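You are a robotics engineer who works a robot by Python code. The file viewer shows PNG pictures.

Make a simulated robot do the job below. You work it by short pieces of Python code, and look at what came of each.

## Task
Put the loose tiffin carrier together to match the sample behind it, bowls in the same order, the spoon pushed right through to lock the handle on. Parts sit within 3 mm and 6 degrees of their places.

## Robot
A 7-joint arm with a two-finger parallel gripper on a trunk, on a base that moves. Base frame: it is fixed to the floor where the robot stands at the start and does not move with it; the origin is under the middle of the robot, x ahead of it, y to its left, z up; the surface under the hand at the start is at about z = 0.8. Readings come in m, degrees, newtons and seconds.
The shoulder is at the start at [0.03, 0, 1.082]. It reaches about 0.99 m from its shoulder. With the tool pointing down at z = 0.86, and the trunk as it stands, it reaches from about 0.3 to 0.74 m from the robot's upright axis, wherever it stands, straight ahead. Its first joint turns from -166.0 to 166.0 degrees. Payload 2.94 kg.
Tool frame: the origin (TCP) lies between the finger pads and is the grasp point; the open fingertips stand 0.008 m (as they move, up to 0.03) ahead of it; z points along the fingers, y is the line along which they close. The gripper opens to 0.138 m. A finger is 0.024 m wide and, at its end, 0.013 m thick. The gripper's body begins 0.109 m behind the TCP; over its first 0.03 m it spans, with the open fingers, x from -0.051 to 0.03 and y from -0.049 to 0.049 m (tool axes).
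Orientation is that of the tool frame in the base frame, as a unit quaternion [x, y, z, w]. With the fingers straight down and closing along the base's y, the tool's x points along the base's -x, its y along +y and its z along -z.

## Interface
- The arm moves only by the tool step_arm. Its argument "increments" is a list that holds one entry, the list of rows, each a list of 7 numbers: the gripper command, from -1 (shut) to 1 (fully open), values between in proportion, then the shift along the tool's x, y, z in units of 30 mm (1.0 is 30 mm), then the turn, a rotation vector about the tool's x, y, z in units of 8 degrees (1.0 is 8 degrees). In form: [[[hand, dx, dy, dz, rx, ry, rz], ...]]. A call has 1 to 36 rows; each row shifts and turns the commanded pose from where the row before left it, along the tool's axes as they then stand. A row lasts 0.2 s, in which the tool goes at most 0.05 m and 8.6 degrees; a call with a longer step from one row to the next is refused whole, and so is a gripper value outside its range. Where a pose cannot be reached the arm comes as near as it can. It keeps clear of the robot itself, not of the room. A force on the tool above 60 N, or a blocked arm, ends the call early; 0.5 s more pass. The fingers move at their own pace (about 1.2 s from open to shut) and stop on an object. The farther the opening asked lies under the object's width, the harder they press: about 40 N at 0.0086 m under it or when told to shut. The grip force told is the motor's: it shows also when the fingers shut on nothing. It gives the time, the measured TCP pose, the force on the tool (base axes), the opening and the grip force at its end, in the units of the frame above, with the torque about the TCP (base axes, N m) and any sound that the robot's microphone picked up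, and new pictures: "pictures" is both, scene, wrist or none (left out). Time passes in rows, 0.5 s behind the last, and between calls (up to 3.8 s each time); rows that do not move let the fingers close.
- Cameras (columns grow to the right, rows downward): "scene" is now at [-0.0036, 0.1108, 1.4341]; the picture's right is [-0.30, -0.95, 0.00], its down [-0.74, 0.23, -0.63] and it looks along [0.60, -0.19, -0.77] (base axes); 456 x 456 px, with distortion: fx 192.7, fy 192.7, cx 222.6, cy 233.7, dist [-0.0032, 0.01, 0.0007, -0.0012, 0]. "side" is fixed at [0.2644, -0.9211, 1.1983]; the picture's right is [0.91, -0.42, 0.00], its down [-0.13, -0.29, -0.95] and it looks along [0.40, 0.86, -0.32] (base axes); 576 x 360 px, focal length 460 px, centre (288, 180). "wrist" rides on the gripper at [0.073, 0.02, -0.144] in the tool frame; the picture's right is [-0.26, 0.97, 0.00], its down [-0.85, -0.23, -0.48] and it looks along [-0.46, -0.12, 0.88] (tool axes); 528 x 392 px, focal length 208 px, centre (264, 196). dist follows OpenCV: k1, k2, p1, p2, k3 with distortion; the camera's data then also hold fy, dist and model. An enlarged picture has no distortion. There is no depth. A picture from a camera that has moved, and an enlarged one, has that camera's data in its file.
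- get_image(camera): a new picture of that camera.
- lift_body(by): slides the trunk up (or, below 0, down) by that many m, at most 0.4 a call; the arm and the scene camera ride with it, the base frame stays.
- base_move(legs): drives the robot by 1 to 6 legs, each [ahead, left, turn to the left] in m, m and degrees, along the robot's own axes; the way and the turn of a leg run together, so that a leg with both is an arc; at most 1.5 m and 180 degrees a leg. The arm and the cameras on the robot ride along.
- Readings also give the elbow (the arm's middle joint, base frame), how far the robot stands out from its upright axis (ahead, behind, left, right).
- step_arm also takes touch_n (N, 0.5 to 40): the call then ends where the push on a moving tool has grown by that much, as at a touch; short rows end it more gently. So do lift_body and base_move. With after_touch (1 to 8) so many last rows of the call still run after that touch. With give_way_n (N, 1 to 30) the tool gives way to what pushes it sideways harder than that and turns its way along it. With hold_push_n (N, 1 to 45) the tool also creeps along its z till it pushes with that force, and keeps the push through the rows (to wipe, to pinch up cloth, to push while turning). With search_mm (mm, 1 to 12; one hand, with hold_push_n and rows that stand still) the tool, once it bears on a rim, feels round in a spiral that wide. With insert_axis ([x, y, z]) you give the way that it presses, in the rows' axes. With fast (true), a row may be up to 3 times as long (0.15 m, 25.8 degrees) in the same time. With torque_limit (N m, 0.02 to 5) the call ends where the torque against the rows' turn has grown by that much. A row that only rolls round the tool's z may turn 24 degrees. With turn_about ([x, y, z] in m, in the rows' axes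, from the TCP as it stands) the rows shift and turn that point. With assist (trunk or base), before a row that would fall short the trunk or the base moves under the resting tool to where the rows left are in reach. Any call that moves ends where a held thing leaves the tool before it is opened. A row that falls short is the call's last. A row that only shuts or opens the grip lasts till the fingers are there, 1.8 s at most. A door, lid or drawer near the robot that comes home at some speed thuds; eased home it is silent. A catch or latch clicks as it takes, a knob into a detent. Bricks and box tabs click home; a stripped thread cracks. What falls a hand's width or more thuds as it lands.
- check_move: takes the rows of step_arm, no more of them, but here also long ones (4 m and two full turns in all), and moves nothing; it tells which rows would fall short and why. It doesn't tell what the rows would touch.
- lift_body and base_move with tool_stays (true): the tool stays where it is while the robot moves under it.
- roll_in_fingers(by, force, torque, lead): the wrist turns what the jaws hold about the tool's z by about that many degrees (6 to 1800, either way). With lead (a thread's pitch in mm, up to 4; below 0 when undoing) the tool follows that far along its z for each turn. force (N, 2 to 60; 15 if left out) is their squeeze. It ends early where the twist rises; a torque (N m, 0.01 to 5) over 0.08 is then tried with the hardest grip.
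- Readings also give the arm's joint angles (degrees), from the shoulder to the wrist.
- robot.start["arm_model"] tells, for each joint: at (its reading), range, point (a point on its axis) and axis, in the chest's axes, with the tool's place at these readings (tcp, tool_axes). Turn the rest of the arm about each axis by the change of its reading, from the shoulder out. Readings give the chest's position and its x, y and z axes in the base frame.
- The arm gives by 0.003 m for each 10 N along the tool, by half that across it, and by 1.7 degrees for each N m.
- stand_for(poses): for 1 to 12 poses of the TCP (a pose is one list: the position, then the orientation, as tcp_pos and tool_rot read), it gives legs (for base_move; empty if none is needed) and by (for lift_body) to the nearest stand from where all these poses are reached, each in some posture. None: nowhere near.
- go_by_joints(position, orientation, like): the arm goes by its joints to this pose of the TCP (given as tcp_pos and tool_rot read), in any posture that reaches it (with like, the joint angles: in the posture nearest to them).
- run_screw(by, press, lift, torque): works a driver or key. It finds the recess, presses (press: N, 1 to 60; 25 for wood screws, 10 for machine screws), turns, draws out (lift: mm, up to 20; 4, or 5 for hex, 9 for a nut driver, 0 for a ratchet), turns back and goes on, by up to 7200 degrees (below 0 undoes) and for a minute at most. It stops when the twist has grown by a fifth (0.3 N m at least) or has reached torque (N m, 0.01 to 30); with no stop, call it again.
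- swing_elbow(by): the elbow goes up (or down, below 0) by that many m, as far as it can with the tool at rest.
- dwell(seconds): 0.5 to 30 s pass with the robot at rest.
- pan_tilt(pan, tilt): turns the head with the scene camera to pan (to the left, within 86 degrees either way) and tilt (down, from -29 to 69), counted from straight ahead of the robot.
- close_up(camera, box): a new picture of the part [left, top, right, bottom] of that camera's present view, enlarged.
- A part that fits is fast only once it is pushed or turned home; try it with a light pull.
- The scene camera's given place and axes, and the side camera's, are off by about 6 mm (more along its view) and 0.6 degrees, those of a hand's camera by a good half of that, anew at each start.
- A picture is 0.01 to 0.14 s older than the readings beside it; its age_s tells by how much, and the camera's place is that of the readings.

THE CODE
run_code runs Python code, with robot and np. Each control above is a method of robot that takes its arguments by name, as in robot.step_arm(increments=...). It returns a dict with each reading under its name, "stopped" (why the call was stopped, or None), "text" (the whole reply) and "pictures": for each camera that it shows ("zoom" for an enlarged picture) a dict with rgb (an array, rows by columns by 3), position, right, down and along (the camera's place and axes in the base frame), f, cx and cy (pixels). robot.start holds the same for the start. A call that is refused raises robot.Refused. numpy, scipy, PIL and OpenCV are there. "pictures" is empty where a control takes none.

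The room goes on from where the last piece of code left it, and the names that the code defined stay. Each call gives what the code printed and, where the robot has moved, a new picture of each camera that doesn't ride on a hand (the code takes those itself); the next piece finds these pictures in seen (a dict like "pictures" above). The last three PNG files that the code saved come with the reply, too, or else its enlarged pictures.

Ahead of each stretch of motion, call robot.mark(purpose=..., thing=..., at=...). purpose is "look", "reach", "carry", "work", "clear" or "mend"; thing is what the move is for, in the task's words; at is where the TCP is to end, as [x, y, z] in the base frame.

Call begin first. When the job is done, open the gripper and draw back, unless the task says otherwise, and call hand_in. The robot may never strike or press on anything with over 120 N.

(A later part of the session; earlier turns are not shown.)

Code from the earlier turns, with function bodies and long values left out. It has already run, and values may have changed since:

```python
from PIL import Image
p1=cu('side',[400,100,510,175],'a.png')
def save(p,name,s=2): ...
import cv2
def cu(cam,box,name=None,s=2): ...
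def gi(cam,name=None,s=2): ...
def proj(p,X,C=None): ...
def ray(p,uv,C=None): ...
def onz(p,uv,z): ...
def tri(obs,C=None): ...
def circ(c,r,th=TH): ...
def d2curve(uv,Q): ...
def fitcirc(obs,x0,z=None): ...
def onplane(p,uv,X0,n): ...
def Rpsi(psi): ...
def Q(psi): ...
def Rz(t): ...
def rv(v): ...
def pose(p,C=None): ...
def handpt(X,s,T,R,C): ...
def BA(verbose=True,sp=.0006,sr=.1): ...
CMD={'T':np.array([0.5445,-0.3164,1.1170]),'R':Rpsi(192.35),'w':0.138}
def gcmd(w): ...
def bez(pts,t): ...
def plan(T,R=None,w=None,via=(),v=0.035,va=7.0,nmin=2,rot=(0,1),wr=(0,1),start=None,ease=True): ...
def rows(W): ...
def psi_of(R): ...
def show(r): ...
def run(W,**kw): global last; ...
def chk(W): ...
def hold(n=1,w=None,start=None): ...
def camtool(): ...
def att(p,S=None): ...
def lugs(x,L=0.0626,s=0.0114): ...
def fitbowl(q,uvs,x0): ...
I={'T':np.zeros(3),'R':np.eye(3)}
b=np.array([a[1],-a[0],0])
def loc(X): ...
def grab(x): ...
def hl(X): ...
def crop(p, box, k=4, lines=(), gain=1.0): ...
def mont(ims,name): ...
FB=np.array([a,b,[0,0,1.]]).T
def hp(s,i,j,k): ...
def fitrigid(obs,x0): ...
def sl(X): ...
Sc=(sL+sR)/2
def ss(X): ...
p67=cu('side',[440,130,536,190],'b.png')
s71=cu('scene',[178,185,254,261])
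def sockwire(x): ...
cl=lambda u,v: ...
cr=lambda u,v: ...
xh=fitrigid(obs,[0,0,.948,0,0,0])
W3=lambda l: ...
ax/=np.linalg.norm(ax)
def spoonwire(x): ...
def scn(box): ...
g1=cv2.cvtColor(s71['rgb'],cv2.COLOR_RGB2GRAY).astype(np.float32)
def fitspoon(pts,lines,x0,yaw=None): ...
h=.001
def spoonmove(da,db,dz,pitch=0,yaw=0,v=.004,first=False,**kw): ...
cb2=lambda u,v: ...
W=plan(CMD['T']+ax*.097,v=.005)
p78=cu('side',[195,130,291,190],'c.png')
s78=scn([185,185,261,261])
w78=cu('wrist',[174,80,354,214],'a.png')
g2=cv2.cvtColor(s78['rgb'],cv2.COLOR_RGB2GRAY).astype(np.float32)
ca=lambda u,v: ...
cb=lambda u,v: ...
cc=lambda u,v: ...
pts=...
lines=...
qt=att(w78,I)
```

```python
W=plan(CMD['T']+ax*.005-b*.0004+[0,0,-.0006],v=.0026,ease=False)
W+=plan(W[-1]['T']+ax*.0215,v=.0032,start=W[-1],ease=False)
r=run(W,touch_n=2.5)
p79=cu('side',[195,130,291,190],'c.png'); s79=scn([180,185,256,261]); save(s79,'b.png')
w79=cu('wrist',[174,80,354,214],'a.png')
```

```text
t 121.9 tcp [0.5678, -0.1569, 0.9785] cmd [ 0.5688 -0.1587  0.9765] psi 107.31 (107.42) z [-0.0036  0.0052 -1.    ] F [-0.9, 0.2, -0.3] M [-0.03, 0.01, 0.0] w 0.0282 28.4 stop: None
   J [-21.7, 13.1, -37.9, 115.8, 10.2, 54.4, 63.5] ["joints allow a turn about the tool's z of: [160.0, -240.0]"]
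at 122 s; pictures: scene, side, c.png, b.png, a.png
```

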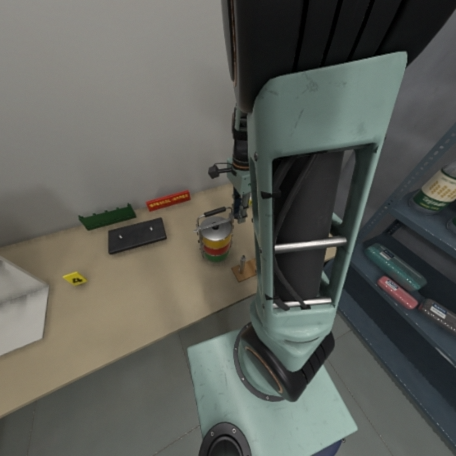

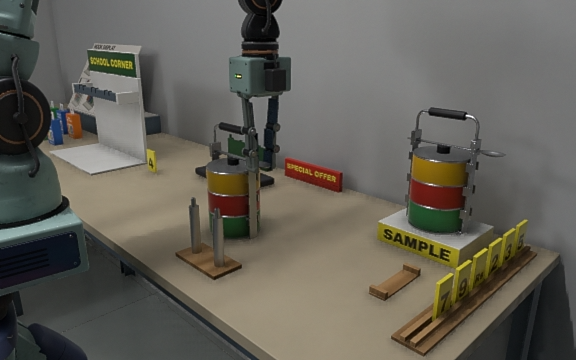

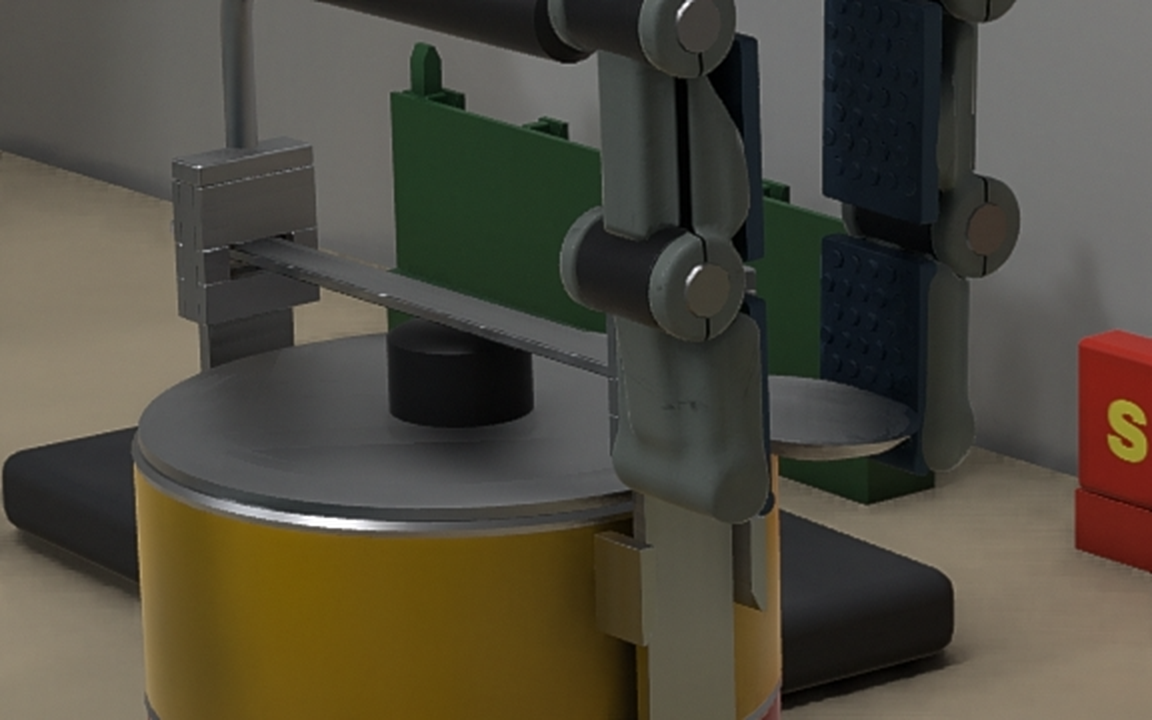

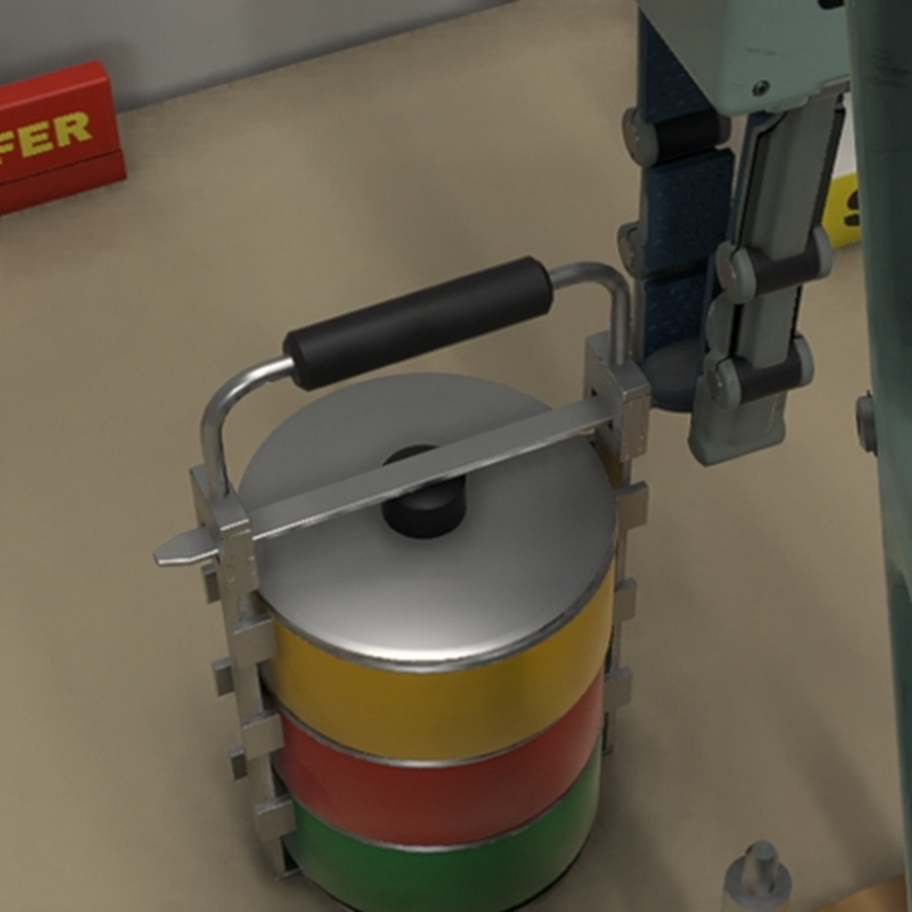

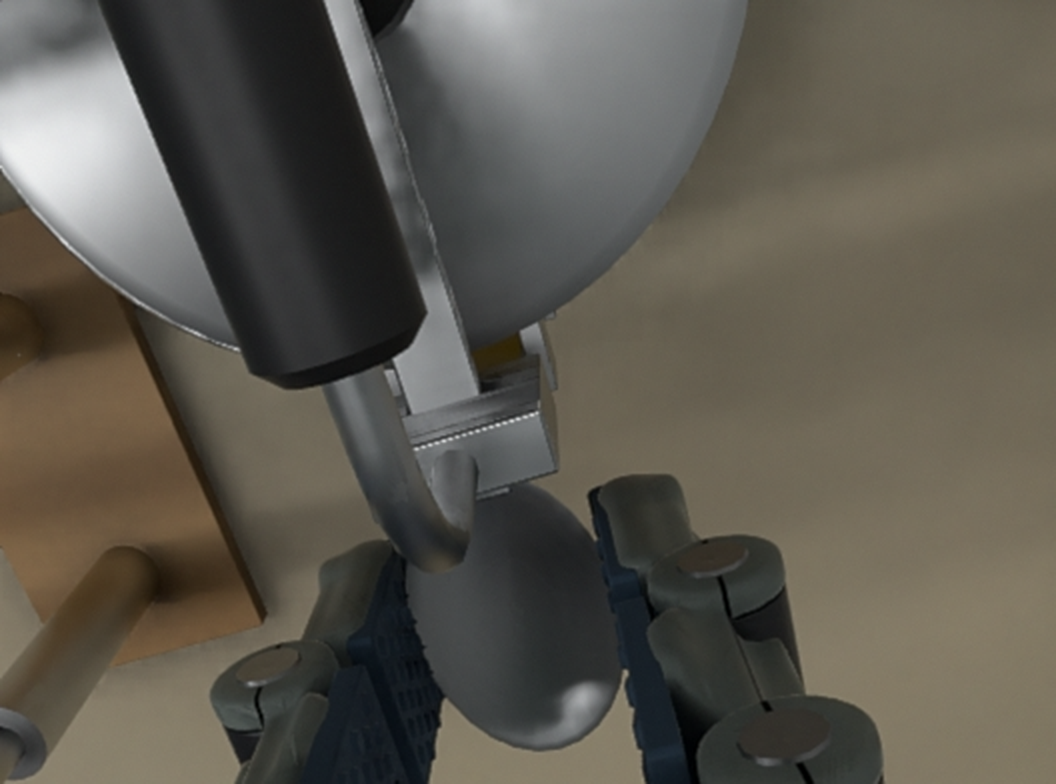

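```python
obs=[(p1,hp(1,1,-1,1),(160,291)),(p1,hp(1,-1,-1,1),(196,298)),(p1,hp(1,-1,1,1),(259,281)),(p1,hp(1,1,-1,0),(149,427)),(p1,hp(1,-1,-1,0),(186,435)),(p1,hp(1,-1,1,0),(247,416)),
(p1,hp(-1,1,-1,1),(731,391)),(p1,hp(-1,-1,-1,1),(774,398)),(p1,hp(-1,-1,1,1),(831,377)),(p1,hp(-1,1,-1,0),(712,540)),(p1,hp(-1,-1,-1,0),(755,548)),(p1,hp(-1,-1,1,0),(813,525))]
l=loc(Sc)/1000; xS=fitrigid(obs,[l[0],l[1],l[2]-.0275,0,0,0]); oS=W3(xS[:3]); RS=FB@rv(xS[3:])
def sm(p,uv,j): return np.round(RS.T@(onplane(p,uv,oS+RS[:,1]*j,RS[:,1])-oS)*1000,1)
print('sample tip',sm(p1,(119,361),-.002),'neck',sm(p67,(480,260),-.005),sm(p67,(516,246),.005),'end',sm(p67,(798,298),0))
print('ours tip',loc(onz(s79,(153,555),.9593)),loc(onz(s79,(158,563),.9593)),'centre',xh[:3]*1000)
qt=att(w79,I); print('socket outer',onz(qt,(557,471),.003)*1000,'inner',onz(qt,(539,402),.003)*1000,'neck',onz(qt,(509,491),.0192)*1000)
```

```text
[-318.69  244.79  988.33] [ 0.0399 -0.0508 -0.233 ] [ 0.5  1.2  0.4  0.4  1.1  0.1 -0.6  0.6 -2.2 -0.4  0.2 -1.  -0.1  0.3  0.3  0.8  1.9  0.8 -0.5 -1.  -0.7 -0.6 -0.4 -1.3]
sample tip [76.1 -2.   9.7] neck [-69.2  -5.    9.6] [-69.9   5.   10.1] end [-111.8    0.    11.4]
ours tip [ 76.7   1.7 959.3] [ 76.4  -1.5 959.3] centre [ -1.033    0.5841 947.656 ]
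socket outer [24.4908 11.9395  3.    ] inner [33.3384 11.9892  3.    ] neck [17.9584  3.849  19.2   ]
at 122 s; pictures: none, as the robot has not moved
```

```python
Tc=CMD['T']-ax*.07+[0,0,.11]
robot.mark(purpose='clear',thing='spoon',at=[float(x) for x in Tc])
W=hold(1,0.032)+hold(2,0.056)
W+=plan(Tc,w=0.138,via=[CMD['T']+[0,0,.06]],v=.025,start=W[-1],wr=(.3,1))
r=run(W)
p80=cu('side',[130,112,340,245],'a.png'); p81=cu('side',[195,130,291,190],'b.png'); s80=cu('scene',[170,135,305,270],'c.png')
```

```text
t 125.5 tcp [0.5912, -0.225, 1.0875] cmd [ 0.591  -0.2251  1.0865] psi 107.41 (107.42) z [ 0.0012  0.0016 -1.    ] F [-0.6, 0.0, -0.1] M [0.01, -0.03, -0.03] w 0.138 0.0 stop: None
   J [-15.6, 10.3, -41.4, 99.9, 7.1, 72.5, 57.5] ["joints allow a turn about the tool's z of: [160.0, -230.0]"]
at 126 s; pictures: scene, side, a.png, b.png, c.png
```

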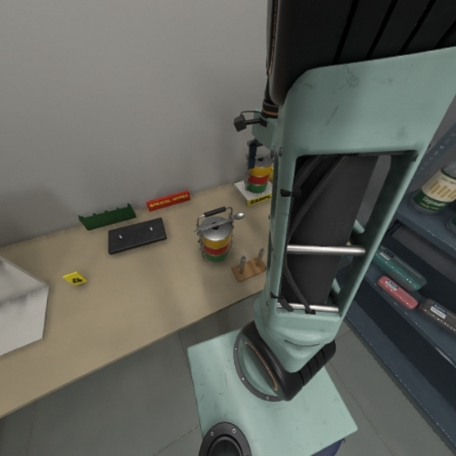

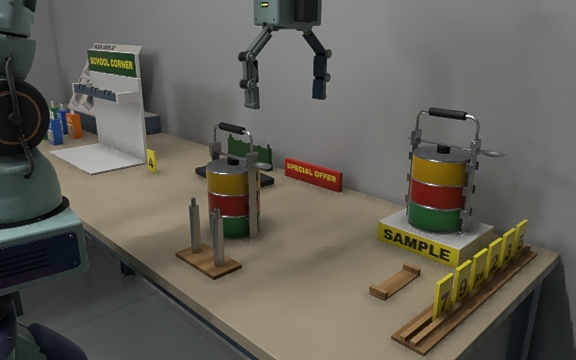

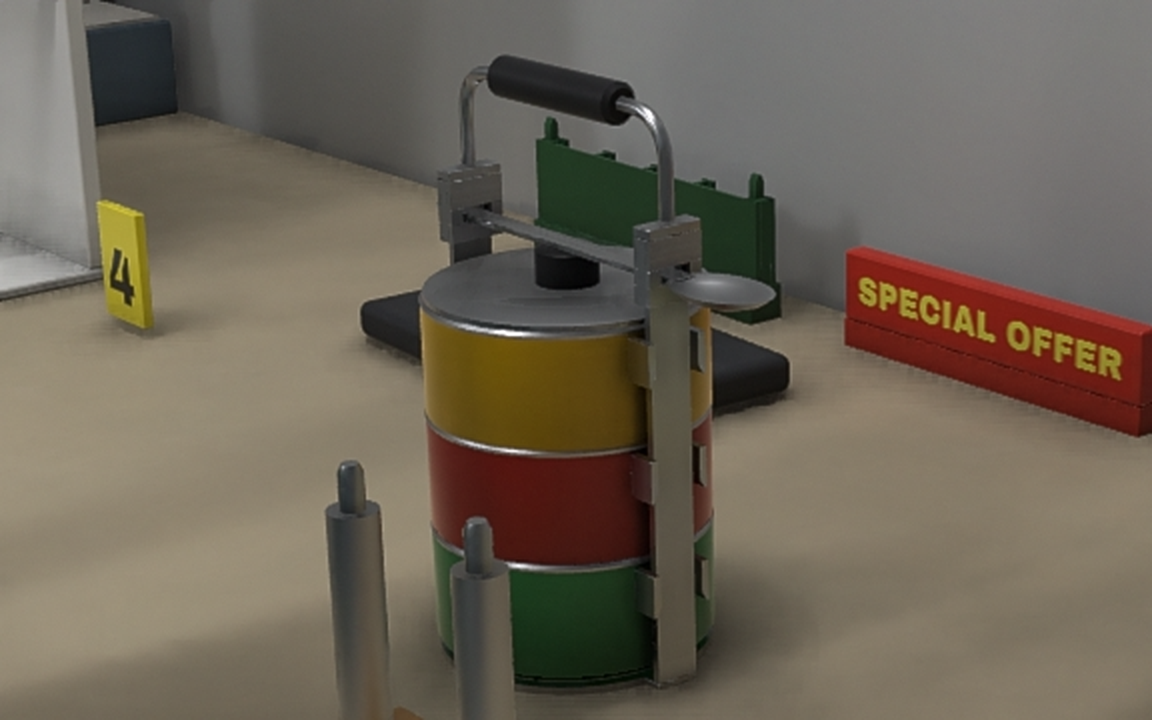

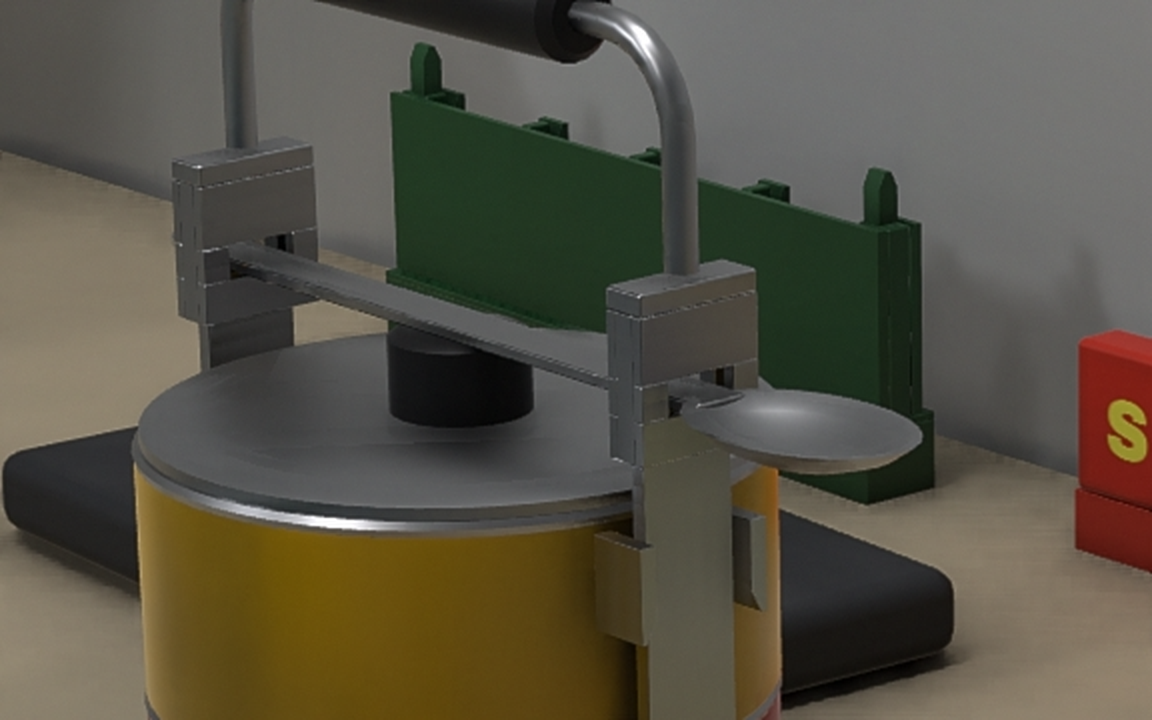

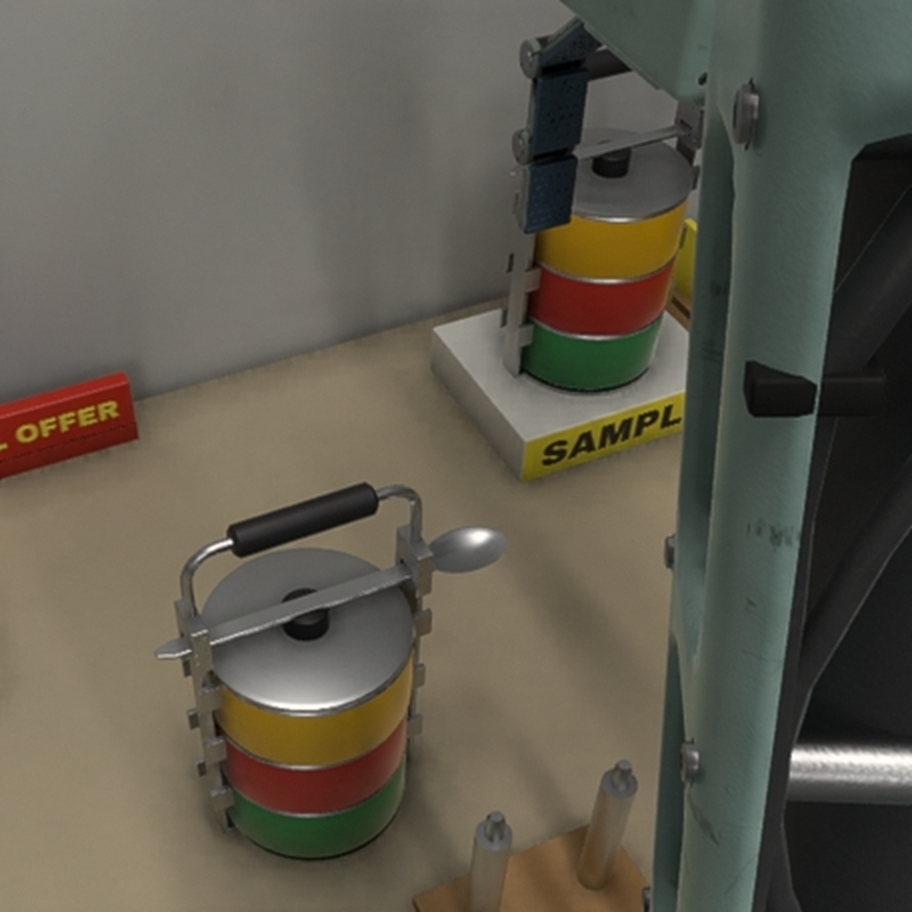

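```python
s81=cu('scene',[180,185,256,261],'a.png')
print('neck',loc(onz(p81,(695,410),.9574)),loc(onz(p81,(743,398),.9574)))
rl=onz(s80,(190,617),.9752); rr=onz(s80,(415,540),.9752); c=(rl+rr)/2
print('tip, end from middle',(onz(s80,(157,654),.957)-c)@ax,(onz(s80,(507,542),.957)-c)@ax)
e=gi('side'); A=robot.start['pictures']['side']['rgb'].astype(float); D=np.abs(e['rgb']-A).max(2)
Image.fromarray(np.clip(D*4,0,255).astype(np.uint8)).resize((1152,720)).save('b.png')
```

```text
neck [-70.9  -5.8 957.4] [-70.8   4.  957.4]
tip, end from middle 0.07684964699556399 -0.10903366290818385
at 126 s; pictures: a.png, b.png
```

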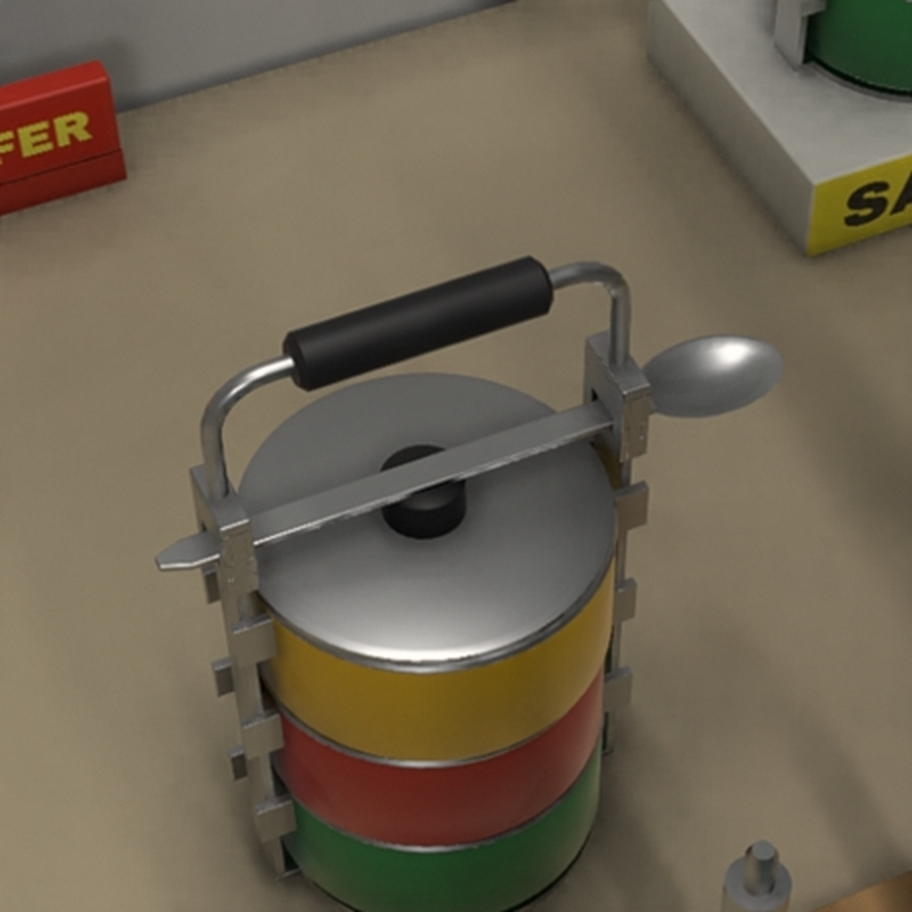

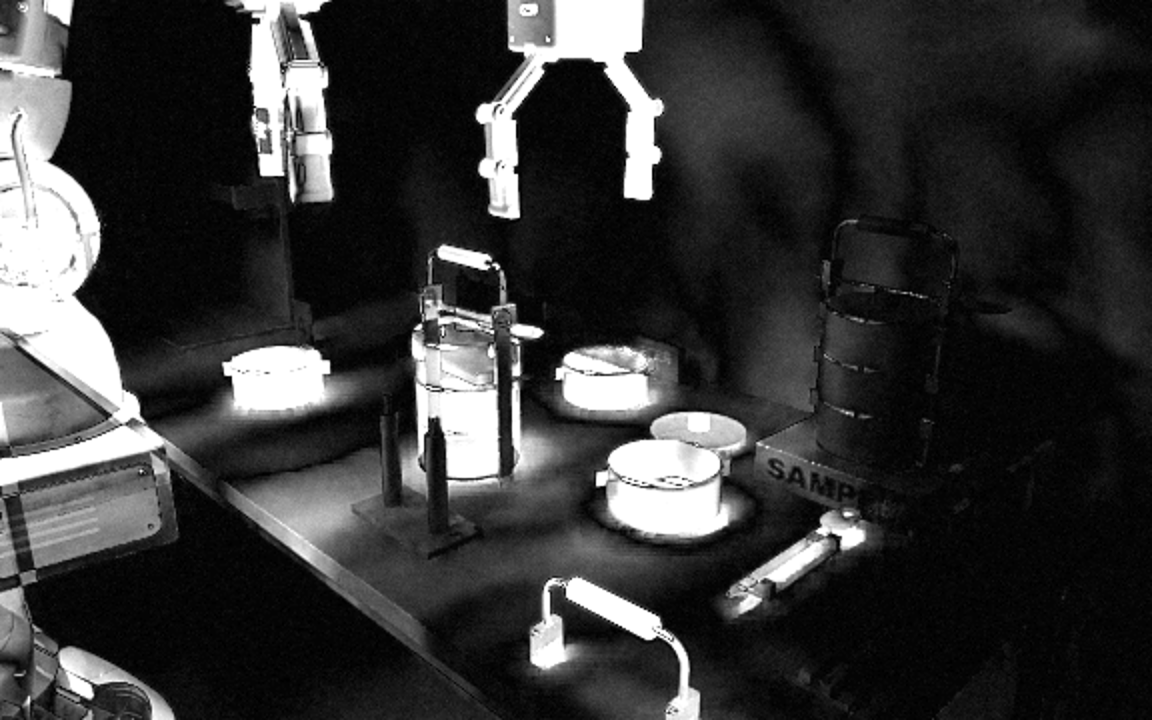

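Request:
hand_in()

```text
Handed in.
```

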